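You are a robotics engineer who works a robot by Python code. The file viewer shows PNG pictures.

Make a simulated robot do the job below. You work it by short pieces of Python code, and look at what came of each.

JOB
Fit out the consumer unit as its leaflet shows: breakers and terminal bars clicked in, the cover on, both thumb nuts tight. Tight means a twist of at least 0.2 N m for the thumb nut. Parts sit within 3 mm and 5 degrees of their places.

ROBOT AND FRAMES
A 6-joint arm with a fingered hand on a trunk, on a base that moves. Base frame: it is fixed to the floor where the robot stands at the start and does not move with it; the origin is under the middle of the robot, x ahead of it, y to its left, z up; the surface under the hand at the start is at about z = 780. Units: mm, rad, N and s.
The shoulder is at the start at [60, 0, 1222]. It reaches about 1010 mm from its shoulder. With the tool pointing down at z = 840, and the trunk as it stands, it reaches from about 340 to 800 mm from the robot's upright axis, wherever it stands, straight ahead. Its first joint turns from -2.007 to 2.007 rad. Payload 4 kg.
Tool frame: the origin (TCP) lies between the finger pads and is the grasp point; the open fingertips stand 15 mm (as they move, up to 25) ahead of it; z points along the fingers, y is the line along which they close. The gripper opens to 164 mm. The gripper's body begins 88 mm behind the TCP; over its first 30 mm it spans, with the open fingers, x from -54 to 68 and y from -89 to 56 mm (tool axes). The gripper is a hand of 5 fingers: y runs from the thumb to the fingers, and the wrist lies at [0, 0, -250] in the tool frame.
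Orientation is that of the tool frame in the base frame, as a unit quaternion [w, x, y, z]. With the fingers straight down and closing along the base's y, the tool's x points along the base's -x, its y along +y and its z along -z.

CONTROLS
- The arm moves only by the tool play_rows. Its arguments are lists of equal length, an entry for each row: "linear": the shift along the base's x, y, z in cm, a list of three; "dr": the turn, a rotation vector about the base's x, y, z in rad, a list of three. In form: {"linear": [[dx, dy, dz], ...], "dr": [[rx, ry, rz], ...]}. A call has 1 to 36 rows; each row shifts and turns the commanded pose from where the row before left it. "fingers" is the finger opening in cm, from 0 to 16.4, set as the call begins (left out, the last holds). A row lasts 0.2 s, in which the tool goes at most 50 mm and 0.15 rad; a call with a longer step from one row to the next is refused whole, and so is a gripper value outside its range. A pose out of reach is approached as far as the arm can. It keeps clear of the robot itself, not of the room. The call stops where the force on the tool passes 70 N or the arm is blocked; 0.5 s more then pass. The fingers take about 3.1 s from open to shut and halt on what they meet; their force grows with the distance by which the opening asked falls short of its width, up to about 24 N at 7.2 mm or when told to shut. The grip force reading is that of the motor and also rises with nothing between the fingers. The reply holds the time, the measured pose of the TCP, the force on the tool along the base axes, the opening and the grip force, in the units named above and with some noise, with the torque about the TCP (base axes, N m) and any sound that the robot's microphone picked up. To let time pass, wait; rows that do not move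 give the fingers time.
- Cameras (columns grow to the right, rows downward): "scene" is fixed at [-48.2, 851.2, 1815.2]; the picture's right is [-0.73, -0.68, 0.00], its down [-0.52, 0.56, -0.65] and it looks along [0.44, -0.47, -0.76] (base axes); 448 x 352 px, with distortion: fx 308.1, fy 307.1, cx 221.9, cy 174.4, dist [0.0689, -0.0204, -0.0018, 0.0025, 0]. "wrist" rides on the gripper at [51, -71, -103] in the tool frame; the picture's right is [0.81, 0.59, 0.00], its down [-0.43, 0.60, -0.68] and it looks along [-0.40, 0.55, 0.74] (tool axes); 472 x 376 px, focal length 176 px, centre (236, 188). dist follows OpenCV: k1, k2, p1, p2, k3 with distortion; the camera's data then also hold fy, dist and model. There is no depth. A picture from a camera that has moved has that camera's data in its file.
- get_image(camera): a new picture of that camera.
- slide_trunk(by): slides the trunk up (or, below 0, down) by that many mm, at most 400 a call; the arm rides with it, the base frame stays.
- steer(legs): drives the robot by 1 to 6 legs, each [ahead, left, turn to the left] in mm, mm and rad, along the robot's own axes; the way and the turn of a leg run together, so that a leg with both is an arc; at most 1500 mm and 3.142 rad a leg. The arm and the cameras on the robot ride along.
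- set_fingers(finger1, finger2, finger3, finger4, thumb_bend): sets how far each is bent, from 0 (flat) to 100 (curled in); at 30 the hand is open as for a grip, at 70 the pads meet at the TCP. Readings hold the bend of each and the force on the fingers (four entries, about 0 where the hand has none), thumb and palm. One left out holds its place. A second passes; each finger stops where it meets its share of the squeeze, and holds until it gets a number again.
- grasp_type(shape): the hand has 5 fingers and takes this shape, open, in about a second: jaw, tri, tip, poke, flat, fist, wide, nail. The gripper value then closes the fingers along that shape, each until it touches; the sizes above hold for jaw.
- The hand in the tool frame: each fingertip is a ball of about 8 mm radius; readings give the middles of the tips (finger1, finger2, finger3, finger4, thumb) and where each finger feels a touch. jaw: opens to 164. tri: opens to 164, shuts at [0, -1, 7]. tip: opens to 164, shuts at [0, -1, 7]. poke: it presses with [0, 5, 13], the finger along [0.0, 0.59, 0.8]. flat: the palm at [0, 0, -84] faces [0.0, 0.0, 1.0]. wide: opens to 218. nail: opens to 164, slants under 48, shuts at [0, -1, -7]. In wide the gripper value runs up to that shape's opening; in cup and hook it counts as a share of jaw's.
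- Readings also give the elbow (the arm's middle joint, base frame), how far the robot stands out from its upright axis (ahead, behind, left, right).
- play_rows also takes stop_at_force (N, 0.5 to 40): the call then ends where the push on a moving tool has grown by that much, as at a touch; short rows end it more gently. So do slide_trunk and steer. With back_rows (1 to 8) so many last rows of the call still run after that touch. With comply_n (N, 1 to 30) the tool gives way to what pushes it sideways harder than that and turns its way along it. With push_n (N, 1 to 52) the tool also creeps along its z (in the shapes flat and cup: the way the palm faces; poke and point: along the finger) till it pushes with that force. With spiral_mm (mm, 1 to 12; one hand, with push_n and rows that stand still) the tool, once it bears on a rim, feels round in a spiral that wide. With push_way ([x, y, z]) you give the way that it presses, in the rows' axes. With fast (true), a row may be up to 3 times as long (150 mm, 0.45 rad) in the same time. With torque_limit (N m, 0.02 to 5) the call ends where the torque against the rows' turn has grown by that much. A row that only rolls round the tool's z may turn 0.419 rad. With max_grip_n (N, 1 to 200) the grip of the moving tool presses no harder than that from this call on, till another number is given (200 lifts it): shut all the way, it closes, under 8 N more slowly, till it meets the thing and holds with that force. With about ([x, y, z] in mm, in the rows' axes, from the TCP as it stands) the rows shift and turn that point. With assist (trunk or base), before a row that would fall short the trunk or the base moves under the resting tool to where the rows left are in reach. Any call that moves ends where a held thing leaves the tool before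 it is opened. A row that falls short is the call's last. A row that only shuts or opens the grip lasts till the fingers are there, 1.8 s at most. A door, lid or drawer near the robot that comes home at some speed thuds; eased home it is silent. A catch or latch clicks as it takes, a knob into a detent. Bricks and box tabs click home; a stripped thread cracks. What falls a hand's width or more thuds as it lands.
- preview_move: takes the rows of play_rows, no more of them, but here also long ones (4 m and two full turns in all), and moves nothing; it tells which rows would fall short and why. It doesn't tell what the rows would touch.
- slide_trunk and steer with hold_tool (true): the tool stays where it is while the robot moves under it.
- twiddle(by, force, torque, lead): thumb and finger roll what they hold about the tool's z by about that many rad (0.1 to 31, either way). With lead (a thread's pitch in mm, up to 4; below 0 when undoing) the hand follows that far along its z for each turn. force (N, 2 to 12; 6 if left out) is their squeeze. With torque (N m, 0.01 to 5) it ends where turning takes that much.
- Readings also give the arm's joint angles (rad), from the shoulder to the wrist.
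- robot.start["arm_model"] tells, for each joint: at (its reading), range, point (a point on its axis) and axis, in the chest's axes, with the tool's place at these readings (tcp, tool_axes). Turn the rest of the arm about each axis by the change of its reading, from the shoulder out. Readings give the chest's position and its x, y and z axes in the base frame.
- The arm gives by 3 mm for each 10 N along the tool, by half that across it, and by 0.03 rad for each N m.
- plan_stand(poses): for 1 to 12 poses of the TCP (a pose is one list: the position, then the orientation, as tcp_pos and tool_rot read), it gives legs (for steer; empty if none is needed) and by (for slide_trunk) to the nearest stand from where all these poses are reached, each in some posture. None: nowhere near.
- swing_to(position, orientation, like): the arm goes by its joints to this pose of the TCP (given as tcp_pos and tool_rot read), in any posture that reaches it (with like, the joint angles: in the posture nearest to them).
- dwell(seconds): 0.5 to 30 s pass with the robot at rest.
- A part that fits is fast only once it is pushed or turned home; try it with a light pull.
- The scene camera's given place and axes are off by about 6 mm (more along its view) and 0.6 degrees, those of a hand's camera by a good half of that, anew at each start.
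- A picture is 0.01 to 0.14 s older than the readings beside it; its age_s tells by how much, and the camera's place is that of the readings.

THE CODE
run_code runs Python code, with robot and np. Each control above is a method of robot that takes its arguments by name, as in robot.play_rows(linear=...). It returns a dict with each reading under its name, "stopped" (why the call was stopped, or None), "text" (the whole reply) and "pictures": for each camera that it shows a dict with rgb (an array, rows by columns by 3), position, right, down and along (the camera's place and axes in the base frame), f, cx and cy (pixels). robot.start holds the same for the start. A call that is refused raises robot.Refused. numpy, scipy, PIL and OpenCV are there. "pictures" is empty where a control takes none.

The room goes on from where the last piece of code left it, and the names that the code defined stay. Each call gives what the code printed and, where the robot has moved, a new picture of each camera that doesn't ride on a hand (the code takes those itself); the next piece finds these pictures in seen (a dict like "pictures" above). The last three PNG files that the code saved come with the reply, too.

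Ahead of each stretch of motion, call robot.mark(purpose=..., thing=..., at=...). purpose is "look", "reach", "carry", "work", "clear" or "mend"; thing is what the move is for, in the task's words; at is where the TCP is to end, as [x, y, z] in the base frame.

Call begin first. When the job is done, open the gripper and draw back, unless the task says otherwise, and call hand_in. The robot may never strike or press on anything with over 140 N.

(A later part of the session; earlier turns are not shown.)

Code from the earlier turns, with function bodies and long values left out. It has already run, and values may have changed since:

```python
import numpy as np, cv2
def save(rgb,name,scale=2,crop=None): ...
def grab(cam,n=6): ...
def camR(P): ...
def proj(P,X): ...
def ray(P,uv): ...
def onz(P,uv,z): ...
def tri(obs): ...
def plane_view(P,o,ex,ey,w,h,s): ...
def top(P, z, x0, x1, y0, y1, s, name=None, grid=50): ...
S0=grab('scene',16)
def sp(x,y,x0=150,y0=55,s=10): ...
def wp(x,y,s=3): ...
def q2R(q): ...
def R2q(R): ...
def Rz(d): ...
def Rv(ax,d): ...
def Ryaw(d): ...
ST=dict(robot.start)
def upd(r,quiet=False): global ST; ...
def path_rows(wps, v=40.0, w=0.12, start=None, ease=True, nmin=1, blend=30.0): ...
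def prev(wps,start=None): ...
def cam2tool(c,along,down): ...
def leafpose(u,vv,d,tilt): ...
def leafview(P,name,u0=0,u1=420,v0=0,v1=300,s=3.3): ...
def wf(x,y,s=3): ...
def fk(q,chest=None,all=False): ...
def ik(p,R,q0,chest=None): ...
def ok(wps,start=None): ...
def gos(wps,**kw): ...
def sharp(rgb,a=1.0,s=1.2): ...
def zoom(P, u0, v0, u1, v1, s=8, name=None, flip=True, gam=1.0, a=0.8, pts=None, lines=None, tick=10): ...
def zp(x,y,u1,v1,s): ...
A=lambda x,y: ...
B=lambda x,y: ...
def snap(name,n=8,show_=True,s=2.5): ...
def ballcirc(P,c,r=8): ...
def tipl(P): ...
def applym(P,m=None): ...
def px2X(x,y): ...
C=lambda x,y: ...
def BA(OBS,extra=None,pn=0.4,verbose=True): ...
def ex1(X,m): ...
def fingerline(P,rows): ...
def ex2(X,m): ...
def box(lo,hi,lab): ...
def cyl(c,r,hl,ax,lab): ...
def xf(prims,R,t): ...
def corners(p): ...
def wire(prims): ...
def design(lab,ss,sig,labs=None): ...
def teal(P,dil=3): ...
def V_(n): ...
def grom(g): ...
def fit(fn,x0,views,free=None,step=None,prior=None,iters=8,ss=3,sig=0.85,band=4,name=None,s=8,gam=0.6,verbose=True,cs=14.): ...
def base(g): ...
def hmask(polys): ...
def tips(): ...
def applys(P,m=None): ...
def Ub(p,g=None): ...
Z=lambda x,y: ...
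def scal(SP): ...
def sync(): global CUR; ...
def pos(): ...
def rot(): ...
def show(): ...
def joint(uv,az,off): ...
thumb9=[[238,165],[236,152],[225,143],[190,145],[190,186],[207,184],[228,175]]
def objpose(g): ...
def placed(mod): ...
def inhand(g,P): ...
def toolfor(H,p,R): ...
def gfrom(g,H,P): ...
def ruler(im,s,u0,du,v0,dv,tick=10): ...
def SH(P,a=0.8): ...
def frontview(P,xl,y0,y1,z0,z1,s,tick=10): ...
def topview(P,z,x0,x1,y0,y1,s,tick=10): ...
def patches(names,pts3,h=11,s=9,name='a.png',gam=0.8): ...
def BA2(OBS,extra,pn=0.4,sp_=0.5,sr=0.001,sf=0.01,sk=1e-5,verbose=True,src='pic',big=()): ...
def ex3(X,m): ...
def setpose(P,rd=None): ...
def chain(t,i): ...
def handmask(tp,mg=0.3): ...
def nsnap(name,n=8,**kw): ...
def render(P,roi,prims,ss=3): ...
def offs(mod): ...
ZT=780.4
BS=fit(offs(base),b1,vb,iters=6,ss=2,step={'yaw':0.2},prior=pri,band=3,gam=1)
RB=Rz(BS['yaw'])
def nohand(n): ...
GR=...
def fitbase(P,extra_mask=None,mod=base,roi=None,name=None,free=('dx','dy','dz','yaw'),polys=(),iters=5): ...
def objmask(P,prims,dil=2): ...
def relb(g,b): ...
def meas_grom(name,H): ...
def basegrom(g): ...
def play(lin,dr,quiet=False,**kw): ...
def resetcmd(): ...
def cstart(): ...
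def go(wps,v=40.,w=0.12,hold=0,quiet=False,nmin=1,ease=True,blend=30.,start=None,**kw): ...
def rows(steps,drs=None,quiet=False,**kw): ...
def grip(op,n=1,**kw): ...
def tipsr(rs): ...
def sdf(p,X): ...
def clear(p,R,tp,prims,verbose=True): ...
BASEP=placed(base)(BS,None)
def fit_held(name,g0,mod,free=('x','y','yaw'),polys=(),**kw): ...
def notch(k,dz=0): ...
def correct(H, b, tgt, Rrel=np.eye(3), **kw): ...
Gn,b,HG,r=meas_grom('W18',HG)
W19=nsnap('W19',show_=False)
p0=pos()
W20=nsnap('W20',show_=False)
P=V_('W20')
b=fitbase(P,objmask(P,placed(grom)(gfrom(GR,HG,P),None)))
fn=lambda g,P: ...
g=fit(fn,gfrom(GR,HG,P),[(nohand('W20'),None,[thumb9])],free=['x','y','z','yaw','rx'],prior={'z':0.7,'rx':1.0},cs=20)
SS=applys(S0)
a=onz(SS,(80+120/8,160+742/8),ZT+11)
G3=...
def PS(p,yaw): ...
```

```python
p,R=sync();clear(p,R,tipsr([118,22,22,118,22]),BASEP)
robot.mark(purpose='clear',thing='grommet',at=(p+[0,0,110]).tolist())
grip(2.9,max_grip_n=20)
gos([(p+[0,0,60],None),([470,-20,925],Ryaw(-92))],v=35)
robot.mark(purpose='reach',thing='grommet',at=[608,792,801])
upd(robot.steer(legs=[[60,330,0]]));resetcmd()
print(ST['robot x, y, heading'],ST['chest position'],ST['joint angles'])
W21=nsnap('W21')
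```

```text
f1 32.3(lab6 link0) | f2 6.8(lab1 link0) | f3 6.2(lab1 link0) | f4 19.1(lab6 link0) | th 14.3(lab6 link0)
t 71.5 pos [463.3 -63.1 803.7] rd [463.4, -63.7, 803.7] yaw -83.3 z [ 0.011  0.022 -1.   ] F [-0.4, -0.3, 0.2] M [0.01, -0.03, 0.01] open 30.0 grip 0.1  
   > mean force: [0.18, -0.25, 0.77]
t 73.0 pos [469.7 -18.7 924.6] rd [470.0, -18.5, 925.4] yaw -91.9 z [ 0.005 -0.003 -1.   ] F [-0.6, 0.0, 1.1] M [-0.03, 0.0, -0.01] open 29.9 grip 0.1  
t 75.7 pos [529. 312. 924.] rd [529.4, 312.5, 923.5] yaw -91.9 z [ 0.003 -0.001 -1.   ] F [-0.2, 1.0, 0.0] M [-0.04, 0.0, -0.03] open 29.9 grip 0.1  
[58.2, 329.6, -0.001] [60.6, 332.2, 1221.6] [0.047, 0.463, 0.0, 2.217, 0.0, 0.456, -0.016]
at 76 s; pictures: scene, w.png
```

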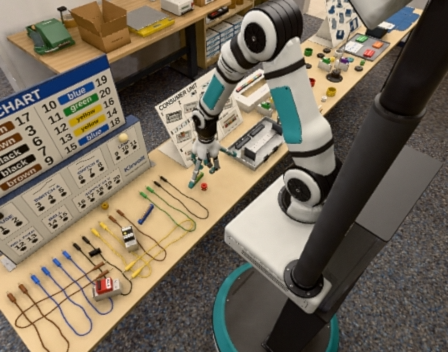

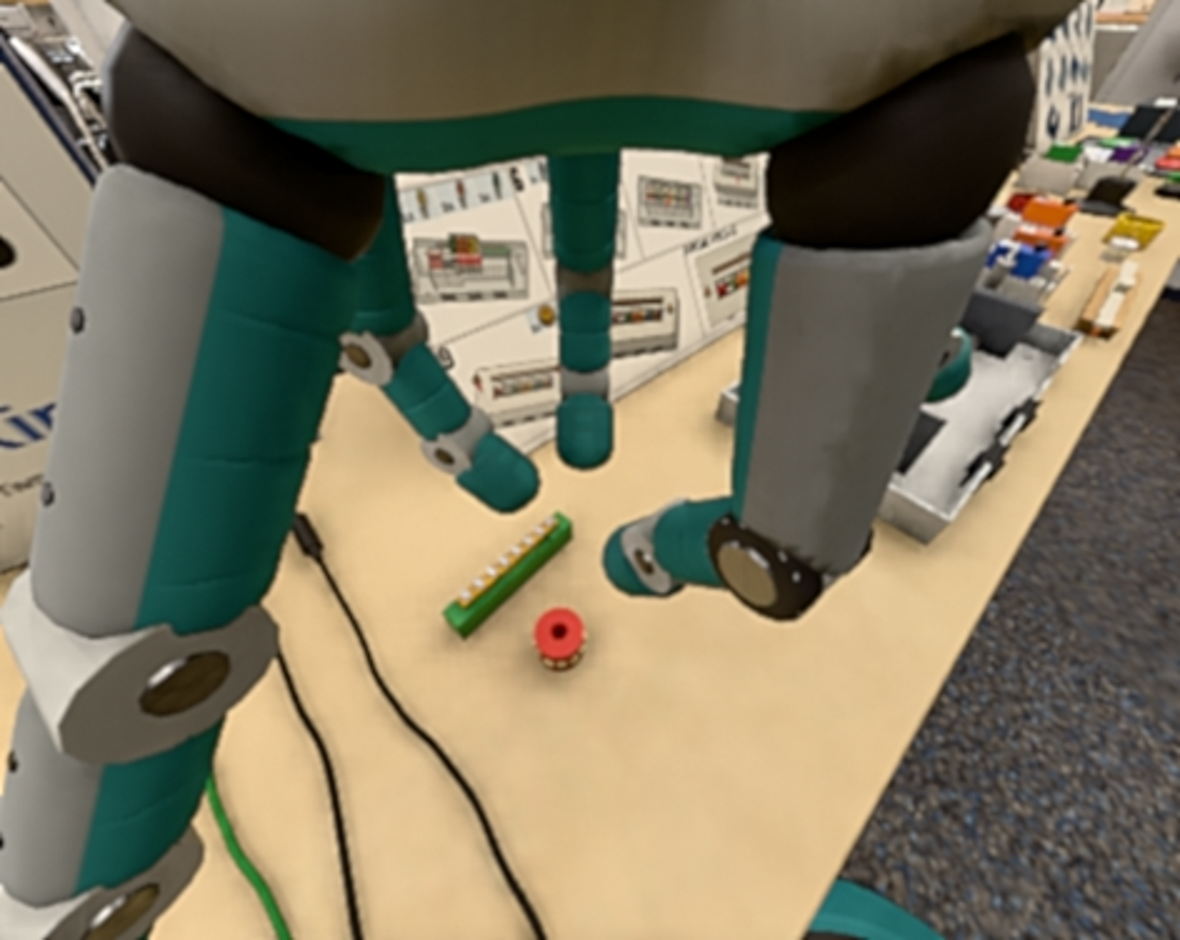

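```python
gos([([575,690,915],Ryaw(-104))],v=45)
W22=nsnap('W22',s=3)
Rg=Ryaw(-90+G3['yaw'])
gos([([610,791.5,880],Rg)],v=35)
W23=nsnap('W23',show_=False);save(sharp(W23['rgb'],0.6)[::-1,::-1],'w2.png',3)
```

```text
t 78.4 pos [574.2 689.8 914.7] rd [575.2, 690.3, 914.2] yaw -103.8 z [-0.002  0.001 -1.   ] F [0.2, -1.1, -0.3] M [-0.02, 0.0, 0.04] open 29.9 grip 0.1  
t 79.9 pos [610.  791.4 880.8] rd [609.5, 791.3, 881.0] yaw -109.1 z [ 0.002 -0.002 -1.   ] F [-0.2, 0.6, 0.7] M [0.0, 0.03, -0.02] open 29.9 grip 0.0
at 80 s; pictures: scene, w.png, w2.png
```

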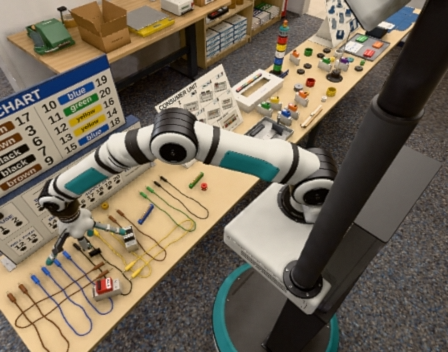

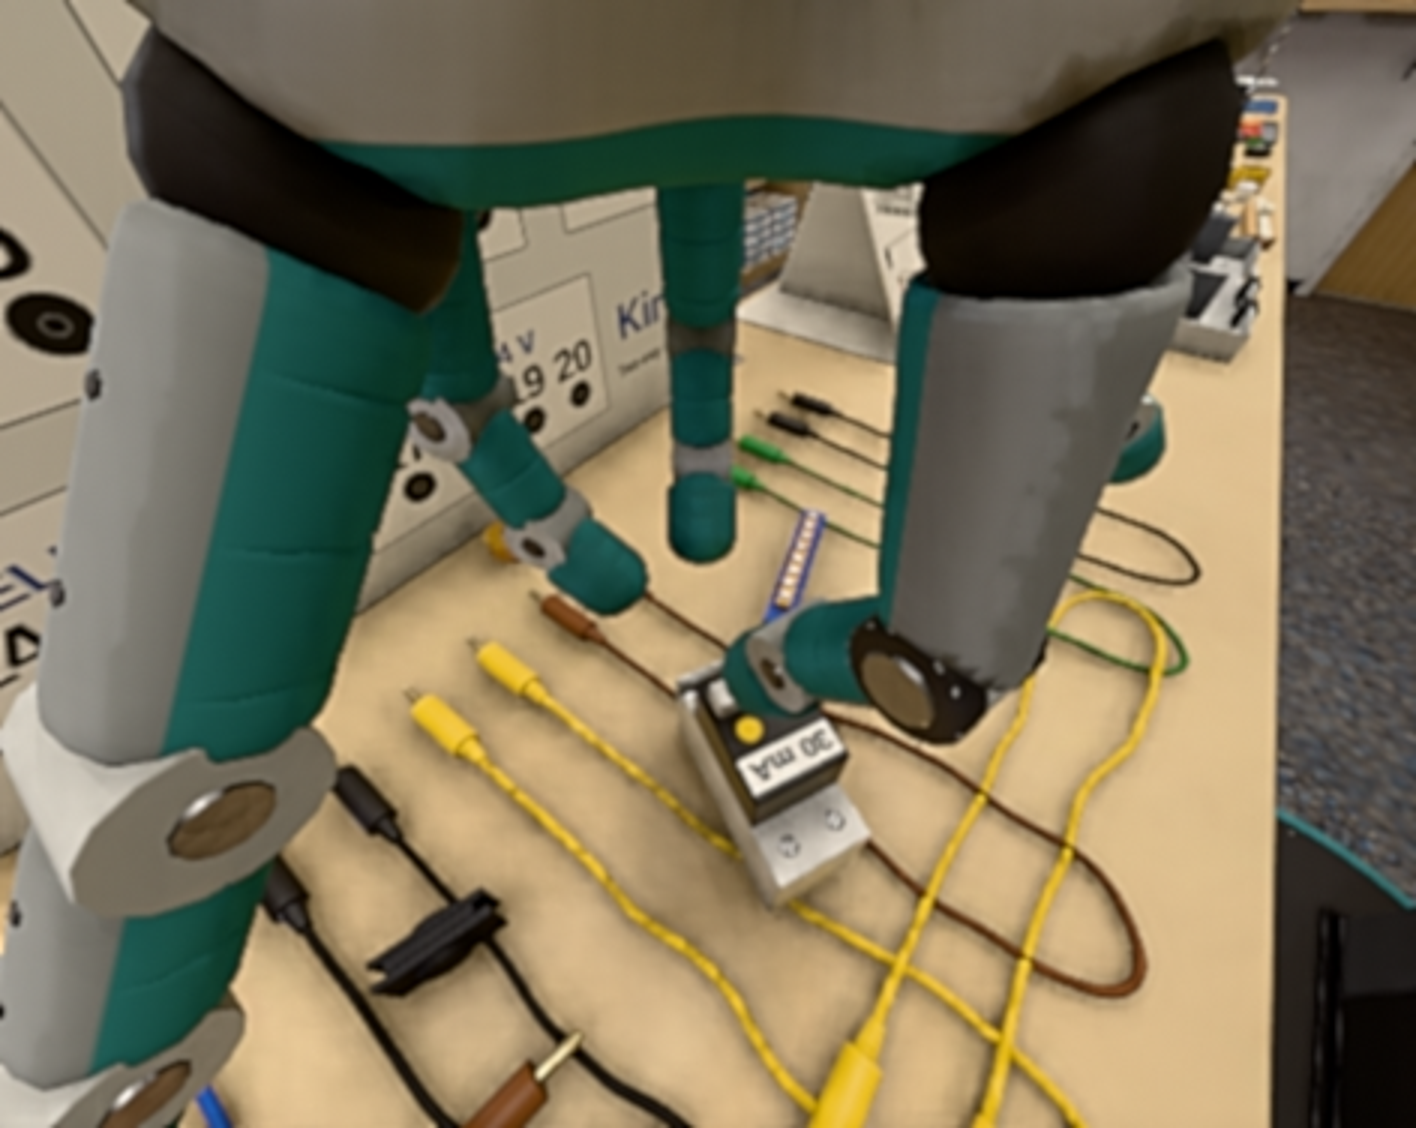

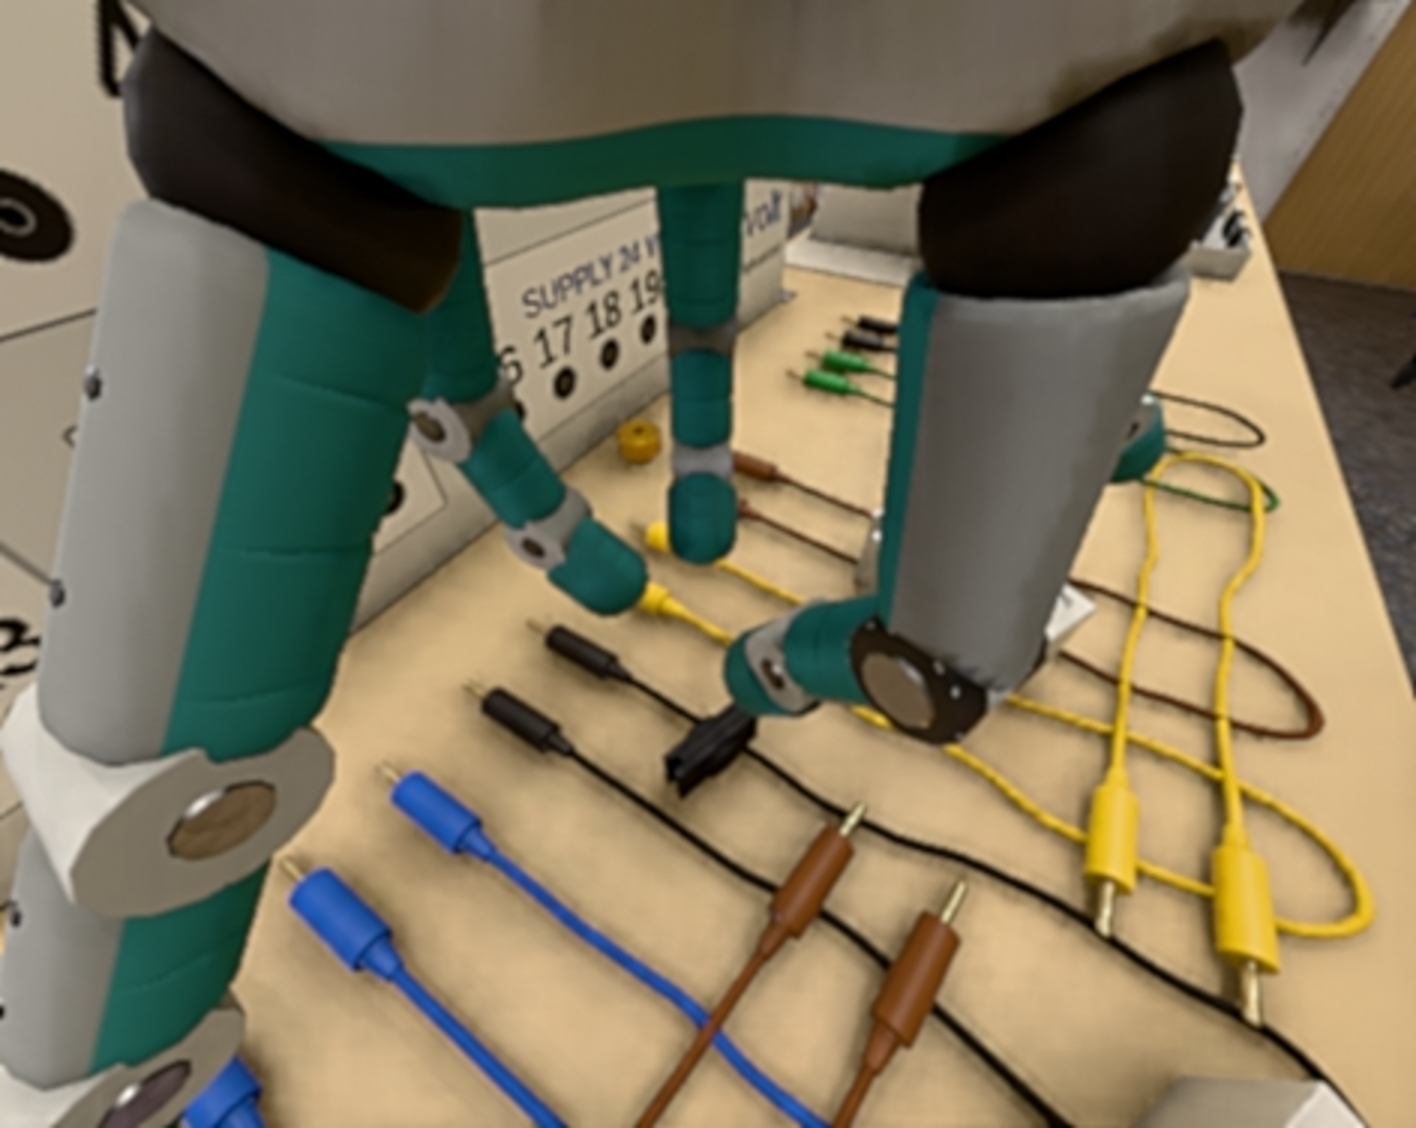

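```python
G3f=fit(placed(grom),G3,[(V_('W22'),),(V_('W23'),)],free=['x','y','z','yaw','rx','ry'],cs=20,name='b.png',iters=10)
def brk(g):
    L,w,h1,h2,Ln=g['L']/2,g['w']/2,g['h1'],g['h2'],g['Ln']/2
    return [box([-L,-w,0],[L,w,h1],1),box([g['xn']-Ln,-w+0.01,h1],[g['xn']+Ln,w-0.01,h2],2)]
RC=dict(x=558,y=678,z=ZT,yaw=155,L=82,w=36,h1=46,h2=66,Ln=45,xn=0)
zoom(V_('W22'),165,55,265,175,10,'a.png',lines=wire(placed(brk)(RC,None)))
zoom(SS,110,215,150,260,24,'c.png',flip=False,lines=wire(placed(brk)(RC,None)))
```

```text
Traceback (most recent call last):
  File "code51", line 2, in <module>
    G3f=fit(placed(grom),G3,[(V_('W22'),),(V_('W23'),)],free=['x','y','z','yaw','rx','ry'],cs=20,name='b.png',iters=10)
  File "code20", line 38, in fit
    h=step.get(k,0.3);J.append((res(dict(x,**{k:x[k]+h}),sg)-res(dict(x,**{k:x[k]-h}),sg))/2)
                                                ~^^^
KeyError: 'rx'
at 80 s; pictures: none, as the robot has not moved
```

```python
GR.update(rx=0,ry=0);G3.update(rx=0,ry=0)
G3f=fit(placed(grom),G3,[(V_('W22'),),(V_('W23'),)],free=['x','y','z','yaw','rx','ry'],cs=20,name='b.png',iters=10)
def brk(g):
    L,w,h1,h2,Ln=g['L']/2,g['w']/2,g['h1'],g['h2'],g['Ln']/2
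    return [box([-L,-w,0],[L,w,h1],1),box([g['xn']-Ln,-w+0.01,h1],[g['xn']+Ln,w-0.01,h2],2)]
RC=dict(x=558,y=678,z=ZT,yaw=155,L=82,w=36,h1=46,h2=66,Ln=45,xn=0,rx=0,ry=0)
zoom(V_('W22'),165,55,265,175,10,'a.png',lines=wire(placed(brk)(RC,None)))
zoom(SS,110,215,150,260,24,'c.png',flip=False,lines=wire(placed(brk)(RC,None)))
```

```text
x=605.77(0.07) y=791.54(0.09) z=779.02(0.16) yaw=-14.94(0.16) rx=0.48(0.36) ry=-0.60(0.22) rms 8.3
at 80 s; pictures: b.png, a.png, c.png
```

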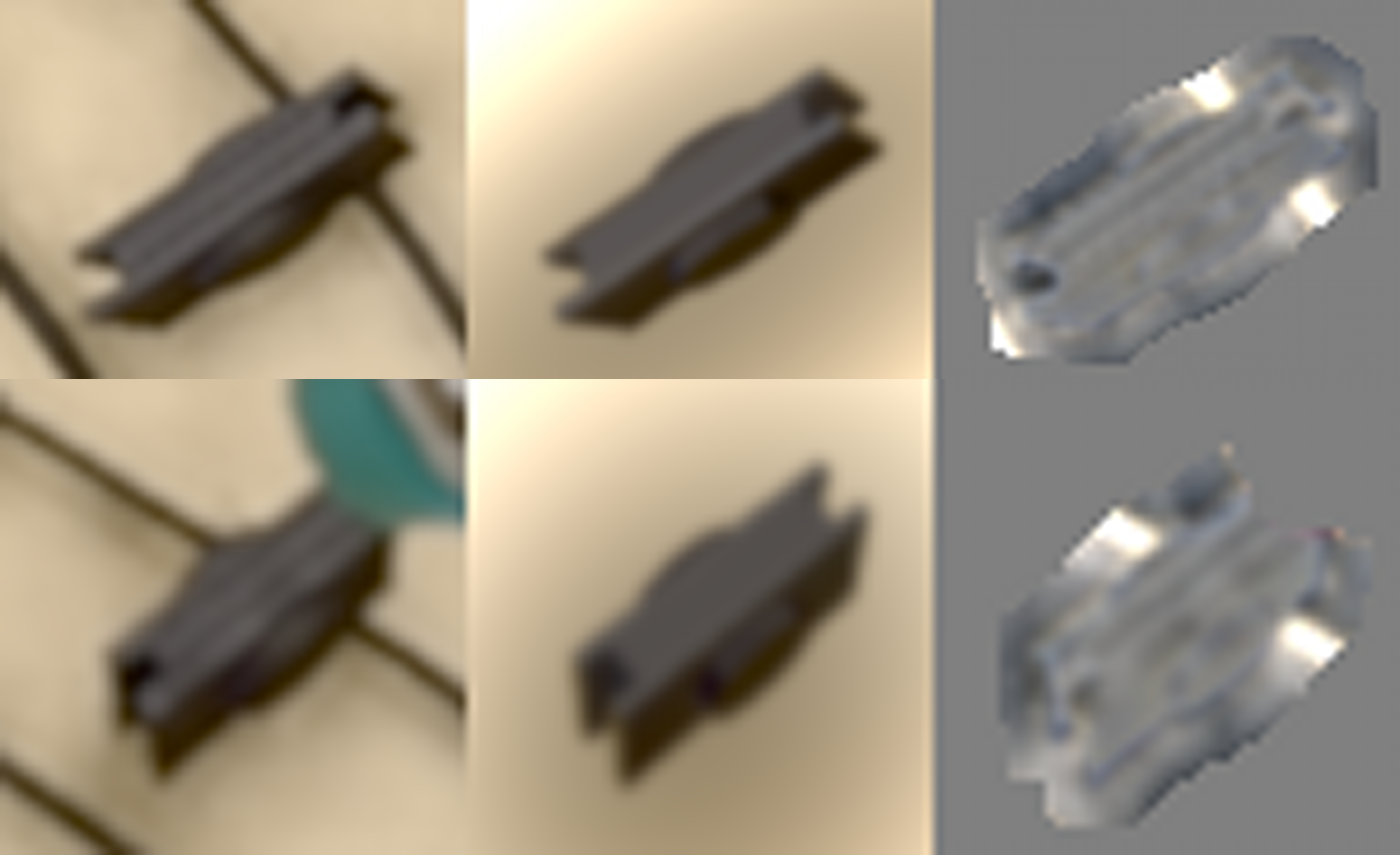

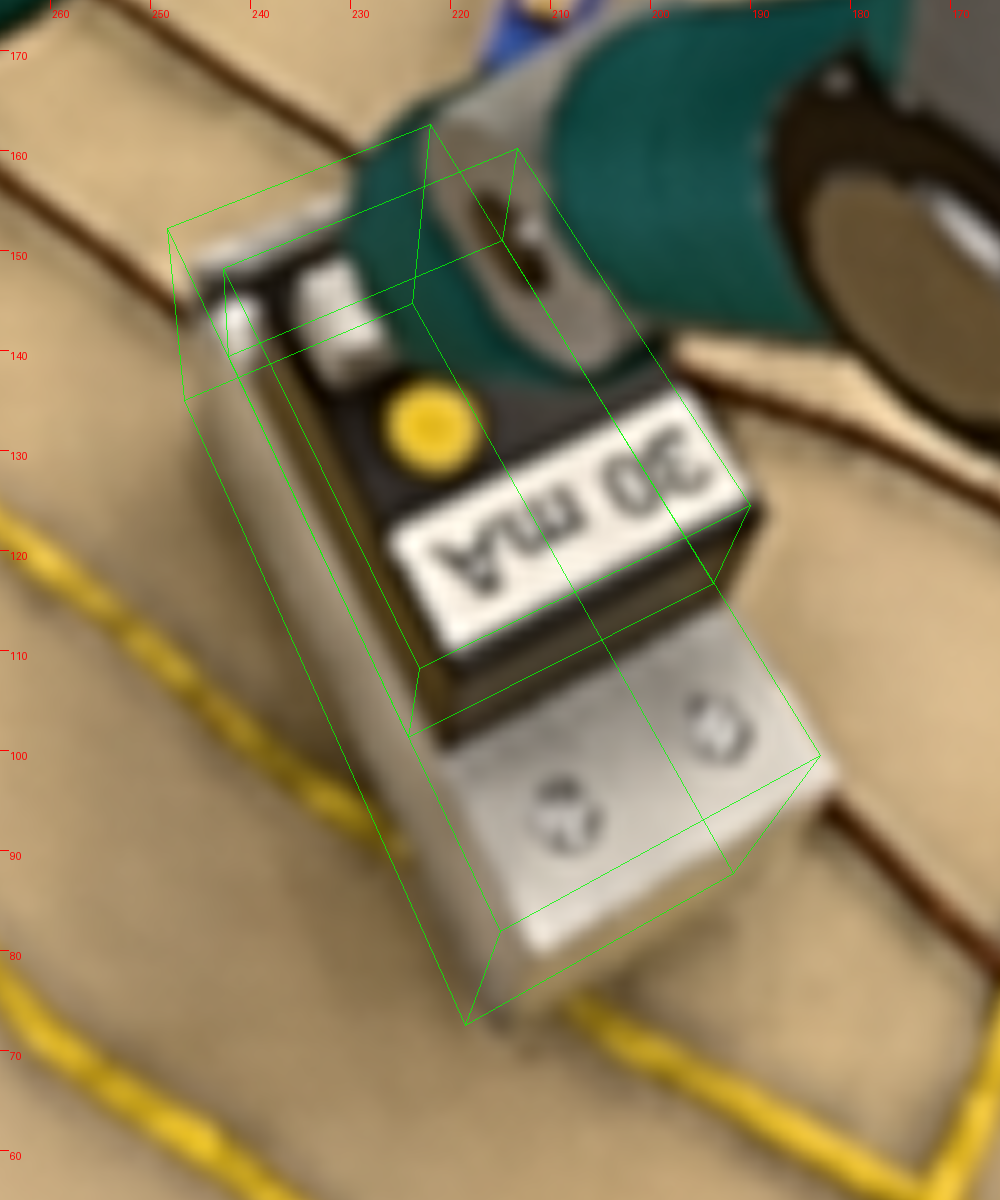

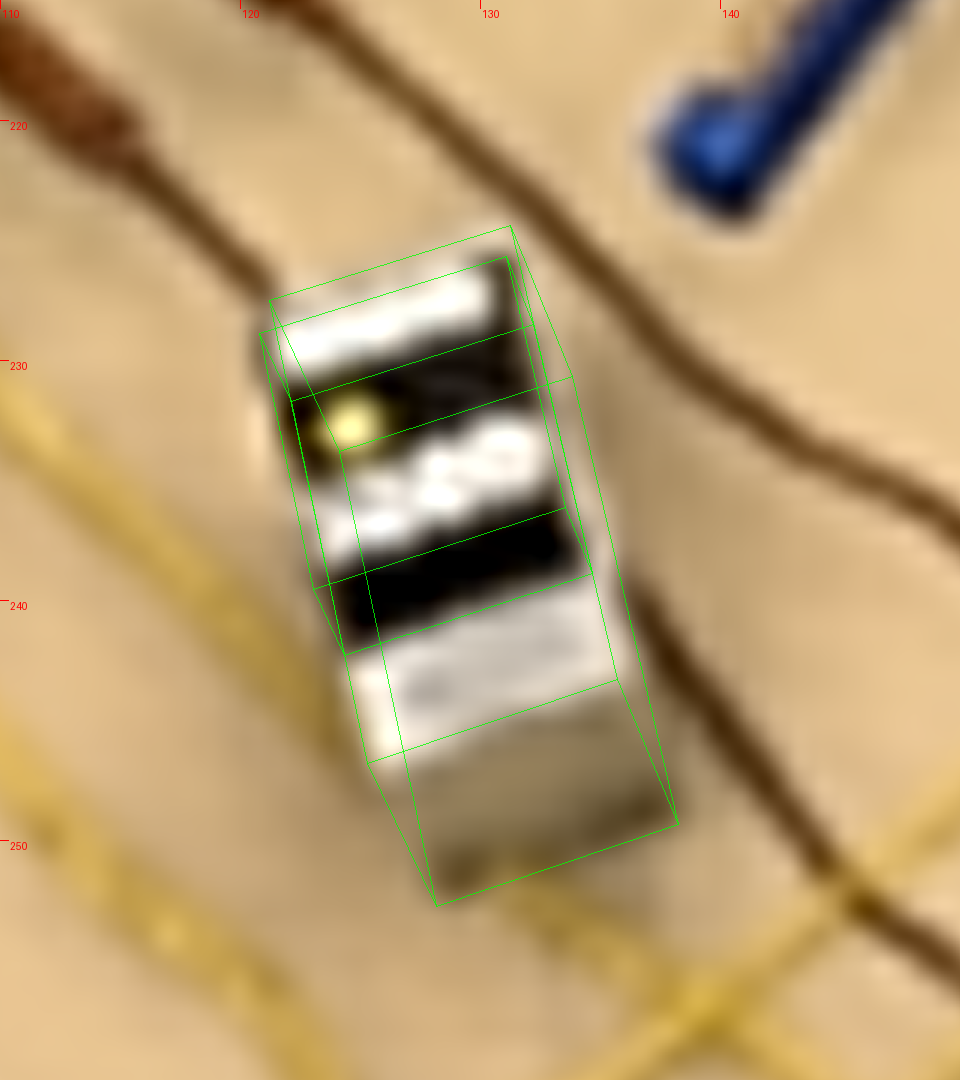

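```python
G3=fit(placed(grom),dict(G3f,z=ZT,rx=0,ry=0),[(V_('W22'),),(V_('W23'),)],free=['x','y','yaw'],cs=20,iters=5)
Rg=Ryaw(-90+G3['yaw']);pg=np.array([G3['x'],G3['y'],ZT+21.5])+Rg[:,1]*1.5
RCP=placed(brk)(dict(RC,x=556,y=676),None)
clear(pg,Rg,tipsr([118,22,22,45,22]),RCP)
def setf(**kw):
    r=upd(robot.set_fingers(**kw));tips();return r
setf(finger4=52)
go([(pg+[0,0,25],Rg)],v=25,quiet=True)
go([(pg,Rg)],v=9,stop_at_force=5);tips()
W24=nsnap('W24',show_=False)
zoom(W24,150,110,310,240,8,'a.png',lines=wire(placed(grom)(G3,None)),gam=0.7)
```

```text
x=605.20(0.04) y=791.40(0.06) yaw=-15.05(0.14) rms 8.6
f1 149.0(lab2 link2) | f2 115.5(lab1 link0) | f3 77.5(lab1 link1) | f4 38.2(lab2 link1) | th 89.2(lab1 link1)
t 81.2 pos [610.  791.3 880.8] rd [609.6, 791.3, 881.0] yaw -109.1 z [ 0.002 -0.001 -1.   ] F [0.6, -0.2, 1.0] M [-0.01, 0.01, -0.01] open 98.5 grip 0.0  
   > mean force: [0.03, 0.06, -0.15]
tips [[111.7, -35.3, -10.1], [14.0, 17.9, 6.2], [-13.0, 18.2, 6.2], [-82.2, -27.3, 10.1], [-0.4, -23.7, 5.9]] bend [0.0, 63.0, 63.0, 31.0, 62.0] ff [0.0, 0.0, 0.0, 0.1, 0.0, 0.1]
t 84.3 pos [606.6 792.3 800.9] rd [606.7, 791.4, 800.7] yaw -105.0 z [ 0.001 -0.001 -1.   ] F [-1.1, -0.2, -0.6] M [-0.01, 0.05, -0.03] open 98.9 grip 0.2  
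tips [[111.7, -35.3, -10.1], [14.0, 17.9, 6.2], [-13.0, 18.2, 6.2], [-45.3, -15.3, 8.3], [-0.4, -23.7, 5.9]] bend [0.0, 63.0, 63.0, 51.0, 62.0] ff [0.1, 0.1, 0.0, 0.0, 0.1, 0.0]
at 84 s; pictures: scene, a.png
```

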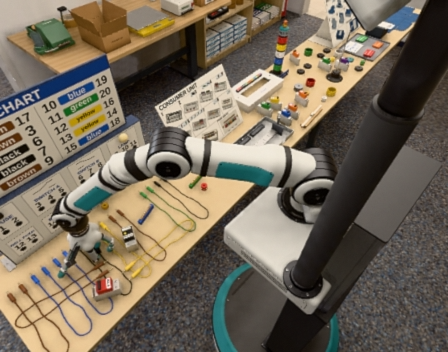

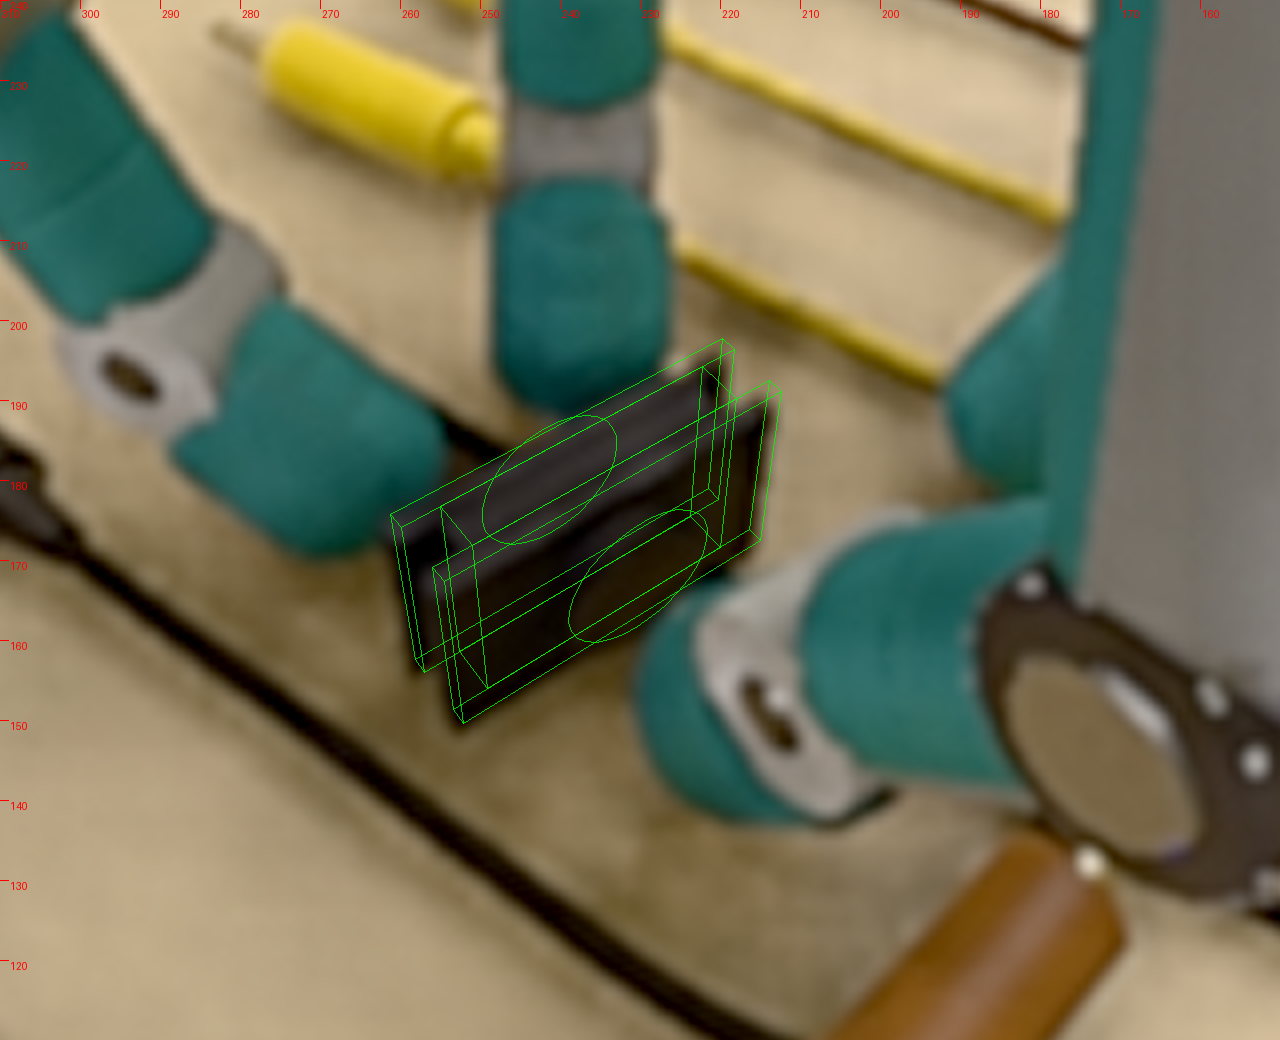

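```python
setf(finger2=76,finger3=76,thumb_bend=76)
g,HG=fit_held('W25',G3,grom,polys=[thumb9],cs=20)
zoom(V_('W25'),150,110,310,240,8,'a.png',lines=wire(placed(grom)(g,None)),gam=0.7)
```

```text
t 85.5 pos [607.2 792.2 803. ] rd [606.9, 792.3, 802.7] yaw -105.0 z [-0.     0.001 -1.   ] F [-1.5, 0.2, 4.5] M [-0.02, -0.01, 0.04] open 101.7 grip 11.8  
   > mean force: [-0.2, -0.17, 1.34]
   > touch: [-, [7.1, 10.2, 9.7], [-7.9, 10.0, 9.0], -, [0.3, -5.5, 9.1]]
tips [[111.7, -35.3, -10.1], [10.2, 14.8, 7.7], [-10.6, 14.9, 7.6], [-43.1, -13.7, 6.5], [-0.3, -11.0, 9.6]] bend [0.0, 65.0, 65.0, 52.0, 70.0] ff [0.0, 6.4, 5.5, 0.0, 12.0, 0.0]
x=608.64(0.08) y=792.19(0.10) yaw=-14.89(0.37) rms 5.5
in hand [ 0.3   1.38 22.55]
at 86 s; pictures: scene, a.png
```

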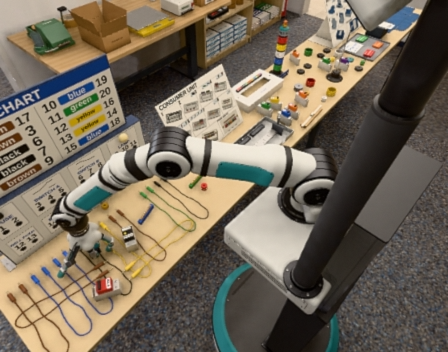

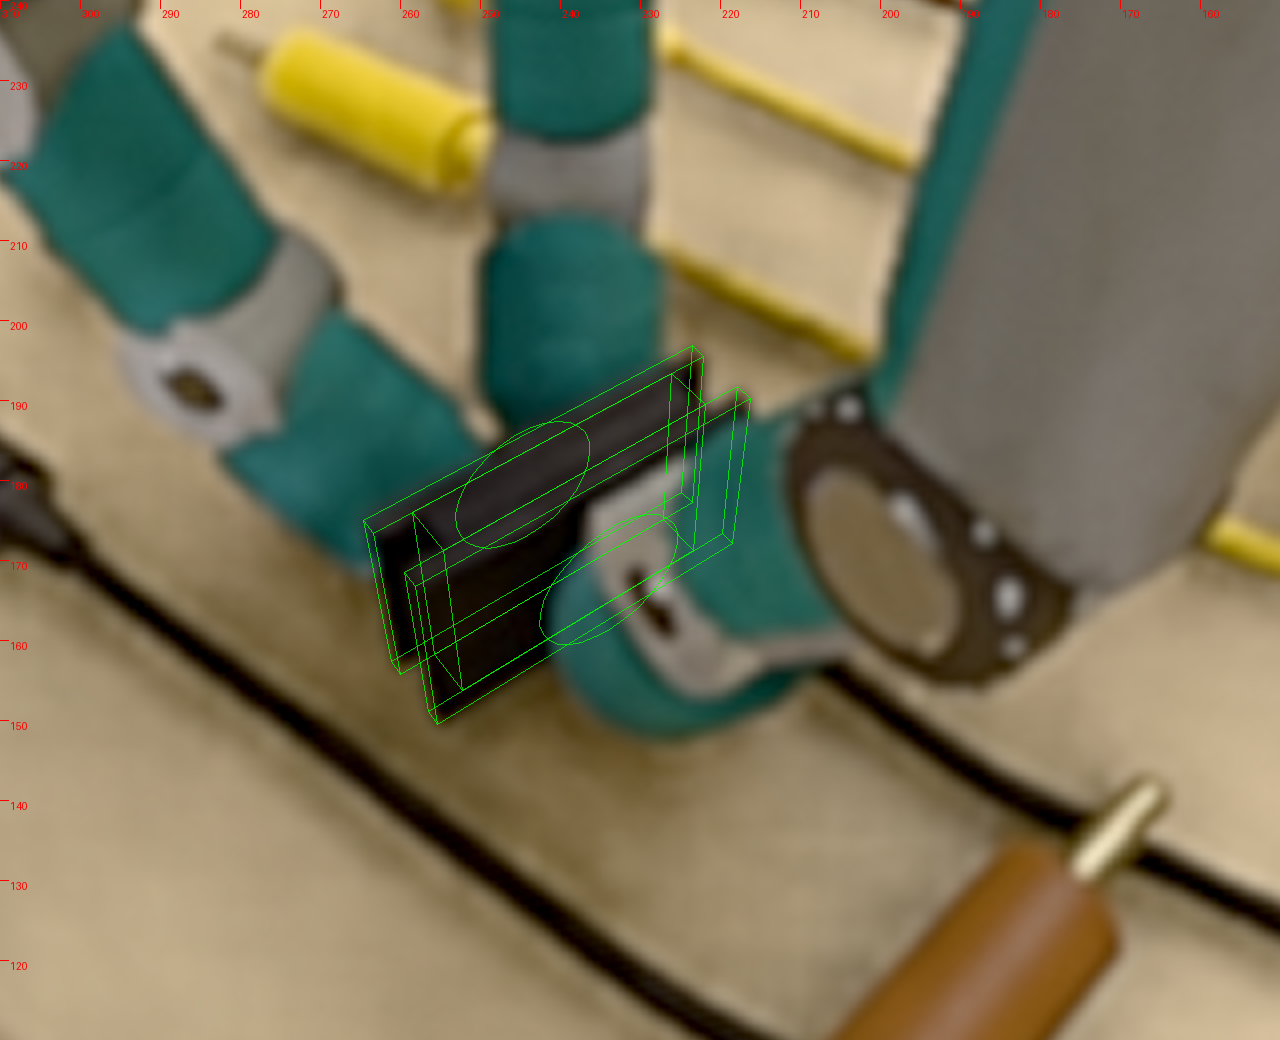

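```python
pt,Rt_=toolfor(HG,notch(-1,34),RB)
robot.mark(purpose='carry',thing='grommet',at=(pt-[0,0,34]).tolist())
p0=pos()
gos([(p0+[0,0,105],None),([475,40,905],Rt_),(pt+[0,0,45],Rt_),(pt,Rt_)],v=45,blend=45,hold=1);tips()
P=nsnap('W26',s=2.5)
zoom(P,200,120,290,205,13,'a.png',gam=0.7,lines=wire(BASEP[:9]+placed(grom)(gfrom(GR,HG,P),None)[:3]))
```

```text
t 91.9 pos [ 467.5 -137.   840.3] rd [467.1, -136.4, 840.7] yaw -86.6 z [-0.    -0.002 -1.   ] F [0.3, 0.7, 0.1] M [-0.02, -0.03, 0.01] open 101.3 grip 10.5  
   > touch: [-, [6.3, 11.1, 9.3], [-8.0, 10.9, 8.6], -, [0.1, -5.0, 8.9]]
tips [[111.7, -35.3, -10.1], [10.2, 14.8, 7.7], [-10.6, 14.9, 7.6], [-43.1, -13.7, 6.5], [-0.3, -11.0, 9.6]] bend [0.0, 65.0, 65.0, 52.0, 70.0] ff [0.1, 5.2, 5.5, 0.0, 10.2, 0.1]
at 92 s; pictures: scene, w.png, a.png
```

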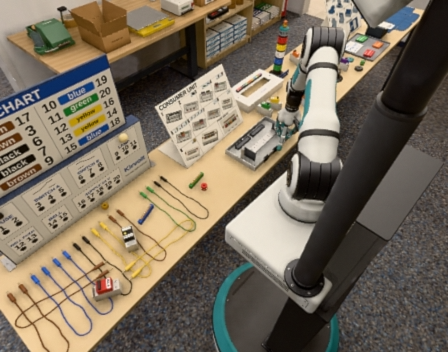

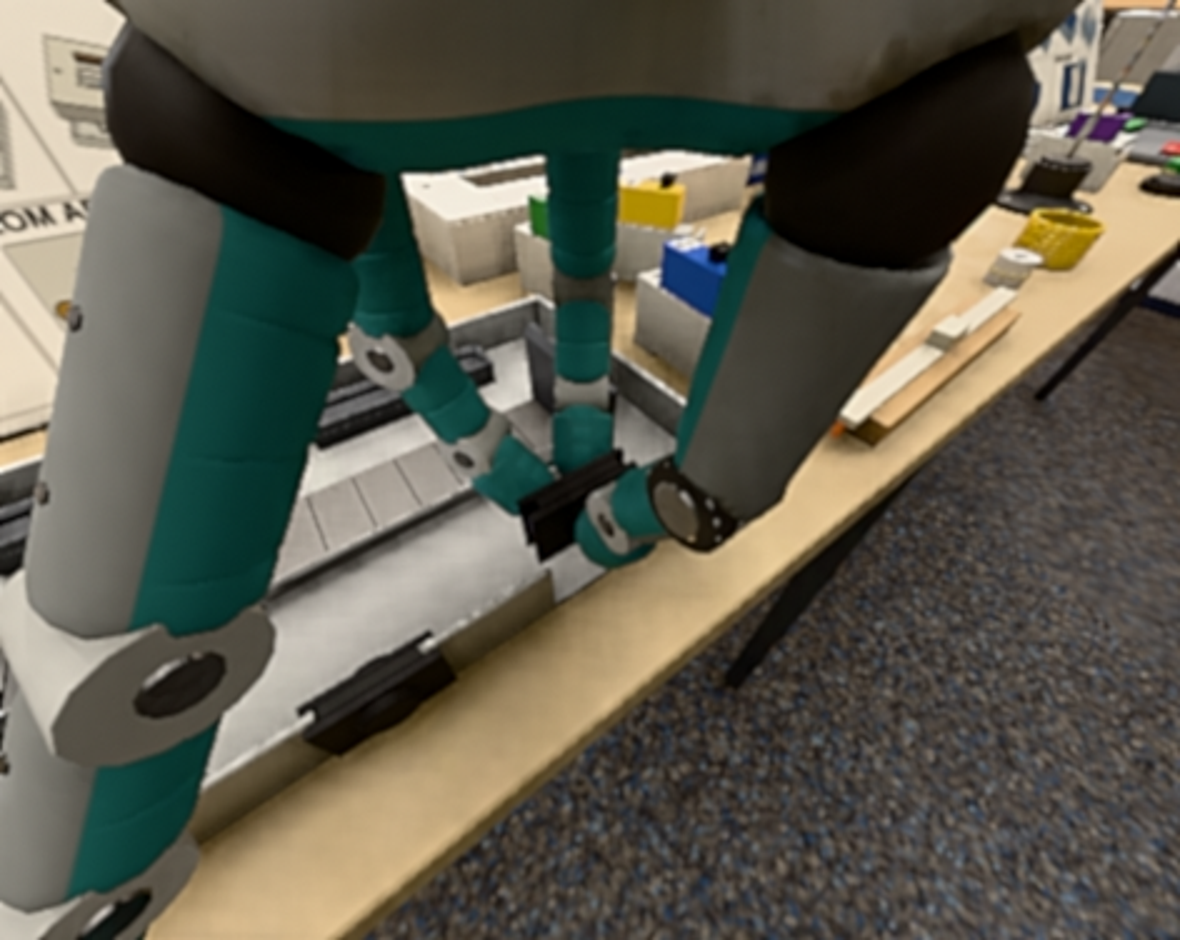

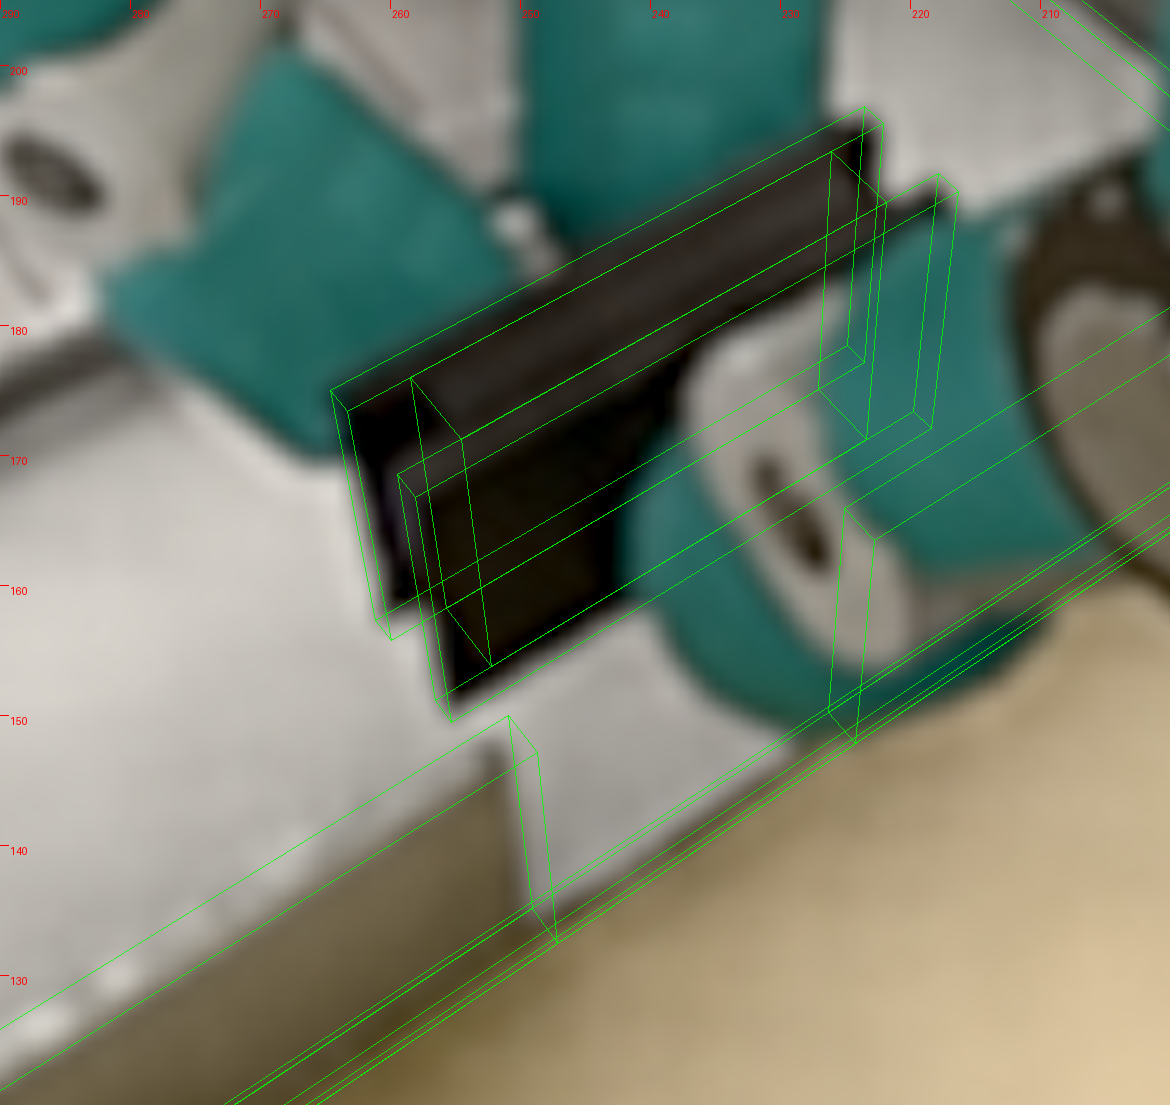

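```python
thumb26=[[243,165],[241,152],[225,143],[190,145],[190,192],[214,190],[236,180]]
g=fit(placed(grom),gfrom(GR,HG,P),[(nohand('W26'),None,[thumb26])],free=['x','y','yaw','rx'],cs=20);HG=inhand(g,P)
seated=placed(grom)(dict(GR,**dict(zip('xyz',notch(0))),yaw=BS['yaw']),None)
b=fitbase(P,objmask(P,placed(grom)(g,None))|objmask(P,seated,4)|hmask([thumb26]),free=('dx','dy','dz','yaw','ny'),iters=6);relb(g,b)
print('left edge',b['ny']-b['np']+b['nw']/2)
zoom(P,200,100,350,205,9,'a.png',gam=0.7,lines=wire(placed(base)(b,None)[:9]+placed(grom)(g,None)[:3]))
clear(*toolfor(HG,notch(-1),RB),np.array(ST['fingertips']),BASEP)
```

```text
x=469.09(0.06) y=-137.27(0.07) yaw=1.32(0.25) rx=-2.79(0.30) rms 4.6
dx=1.12(0.05) dy=-1.31(0.04) dz=-0.47(0.06) yaw=3.29(0.03) ny=1.88(0.12) rms 7.3
in base frame [-81.27 -73.93  37.98] rx ry yaw [-2.79 -0.01 -1.96]
left edge -59.659211496690716
f1 33.7(lab6 link0) | f2 3.6(lab6 link0) | f3 -0.2(lab8 link1) | f4 4.0(lab6 link0) | th 9.1(lab6 link0)
at 92 s; pictures: a.png
```

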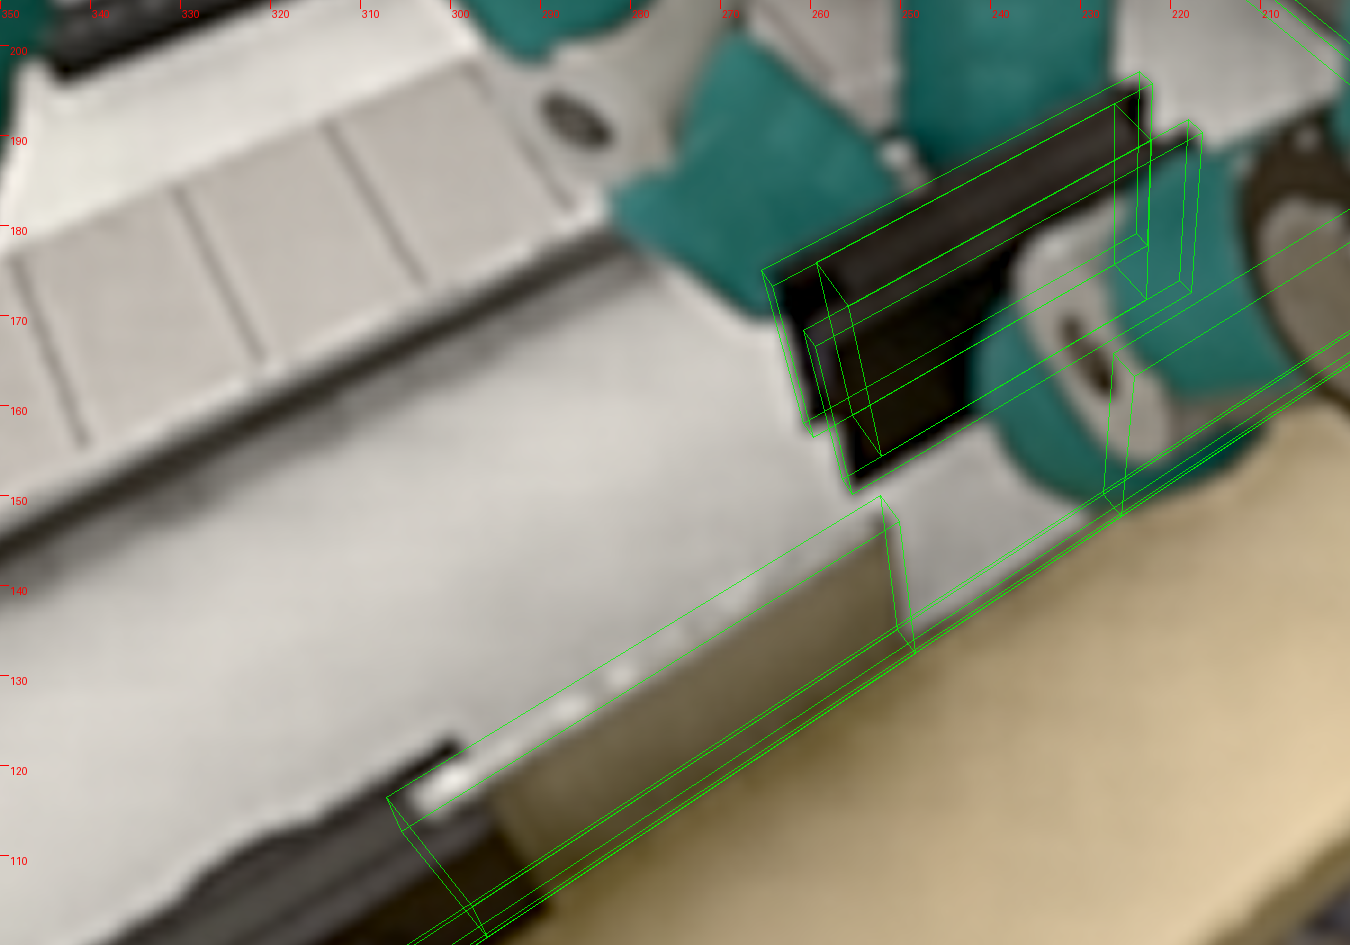

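```python
robot.mark(purpose='work',thing='grommet',at=(pos()+[0,0,-34]).tolist())
correct(HG,b,[-83.1,-74.4,30.5],Rrel=Rv([1,0,0],-1.8))
p0=pos()
rows([[0,0,-1.5]]*5+[[0,0,-4]]*4+[[0,0,-1.2]]*4,stop_at_force=4)
print(pos()-p0)
W27=nsnap('W27',show_=False)
zoom(W27,170,100,330,240,8,'a.png',gam=0.7)
```

```text
corr [-1.78 -1.02 -7.48] [0.99 0.05 1.96]
t 92.7 pos [ 464.2 -139.2  833.1] rd [464.0, -138.3, 832.4] yaw -84.8 z [ 0.001  0.024 -1.   ] F [0.4, -0.3, -0.1] M [0.03, -0.01, -0.02] open 101.3 grip 10.0  
   > touch: [-, [7.5, 11.1, 8.4], [-8.3, 11.1, 8.8], -, [0.3, -5.6, 8.6]]
t 95.9 pos [ 464.6 -138.2  808.4] rd [464.4, -137.7, 807.8] yaw -84.8 z [ 0.     0.022 -1.   ] F [-0.6, 1.0, 1.0] M [0.0, -0.04, 0.03] open 101.3 grip 11.7 STOP stopped in row 13: the force on the tool changed by as much as was asked; the commanded pose now lies on the row's line, as far along as the tool got
   > touch: [-, [7.4, 10.6, 9.4], [-8.4, 10.1, 8.6], -, [0.4, -4.7, 9.0]]
   > stopped in row 13: the force on the tool changed by as much as was asked; the commanded pose now lies on the row's line, as far along as the tool got
[  0.42721498   1.00170632 -24.62644757]
at 96 s; pictures: scene, a.png
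```

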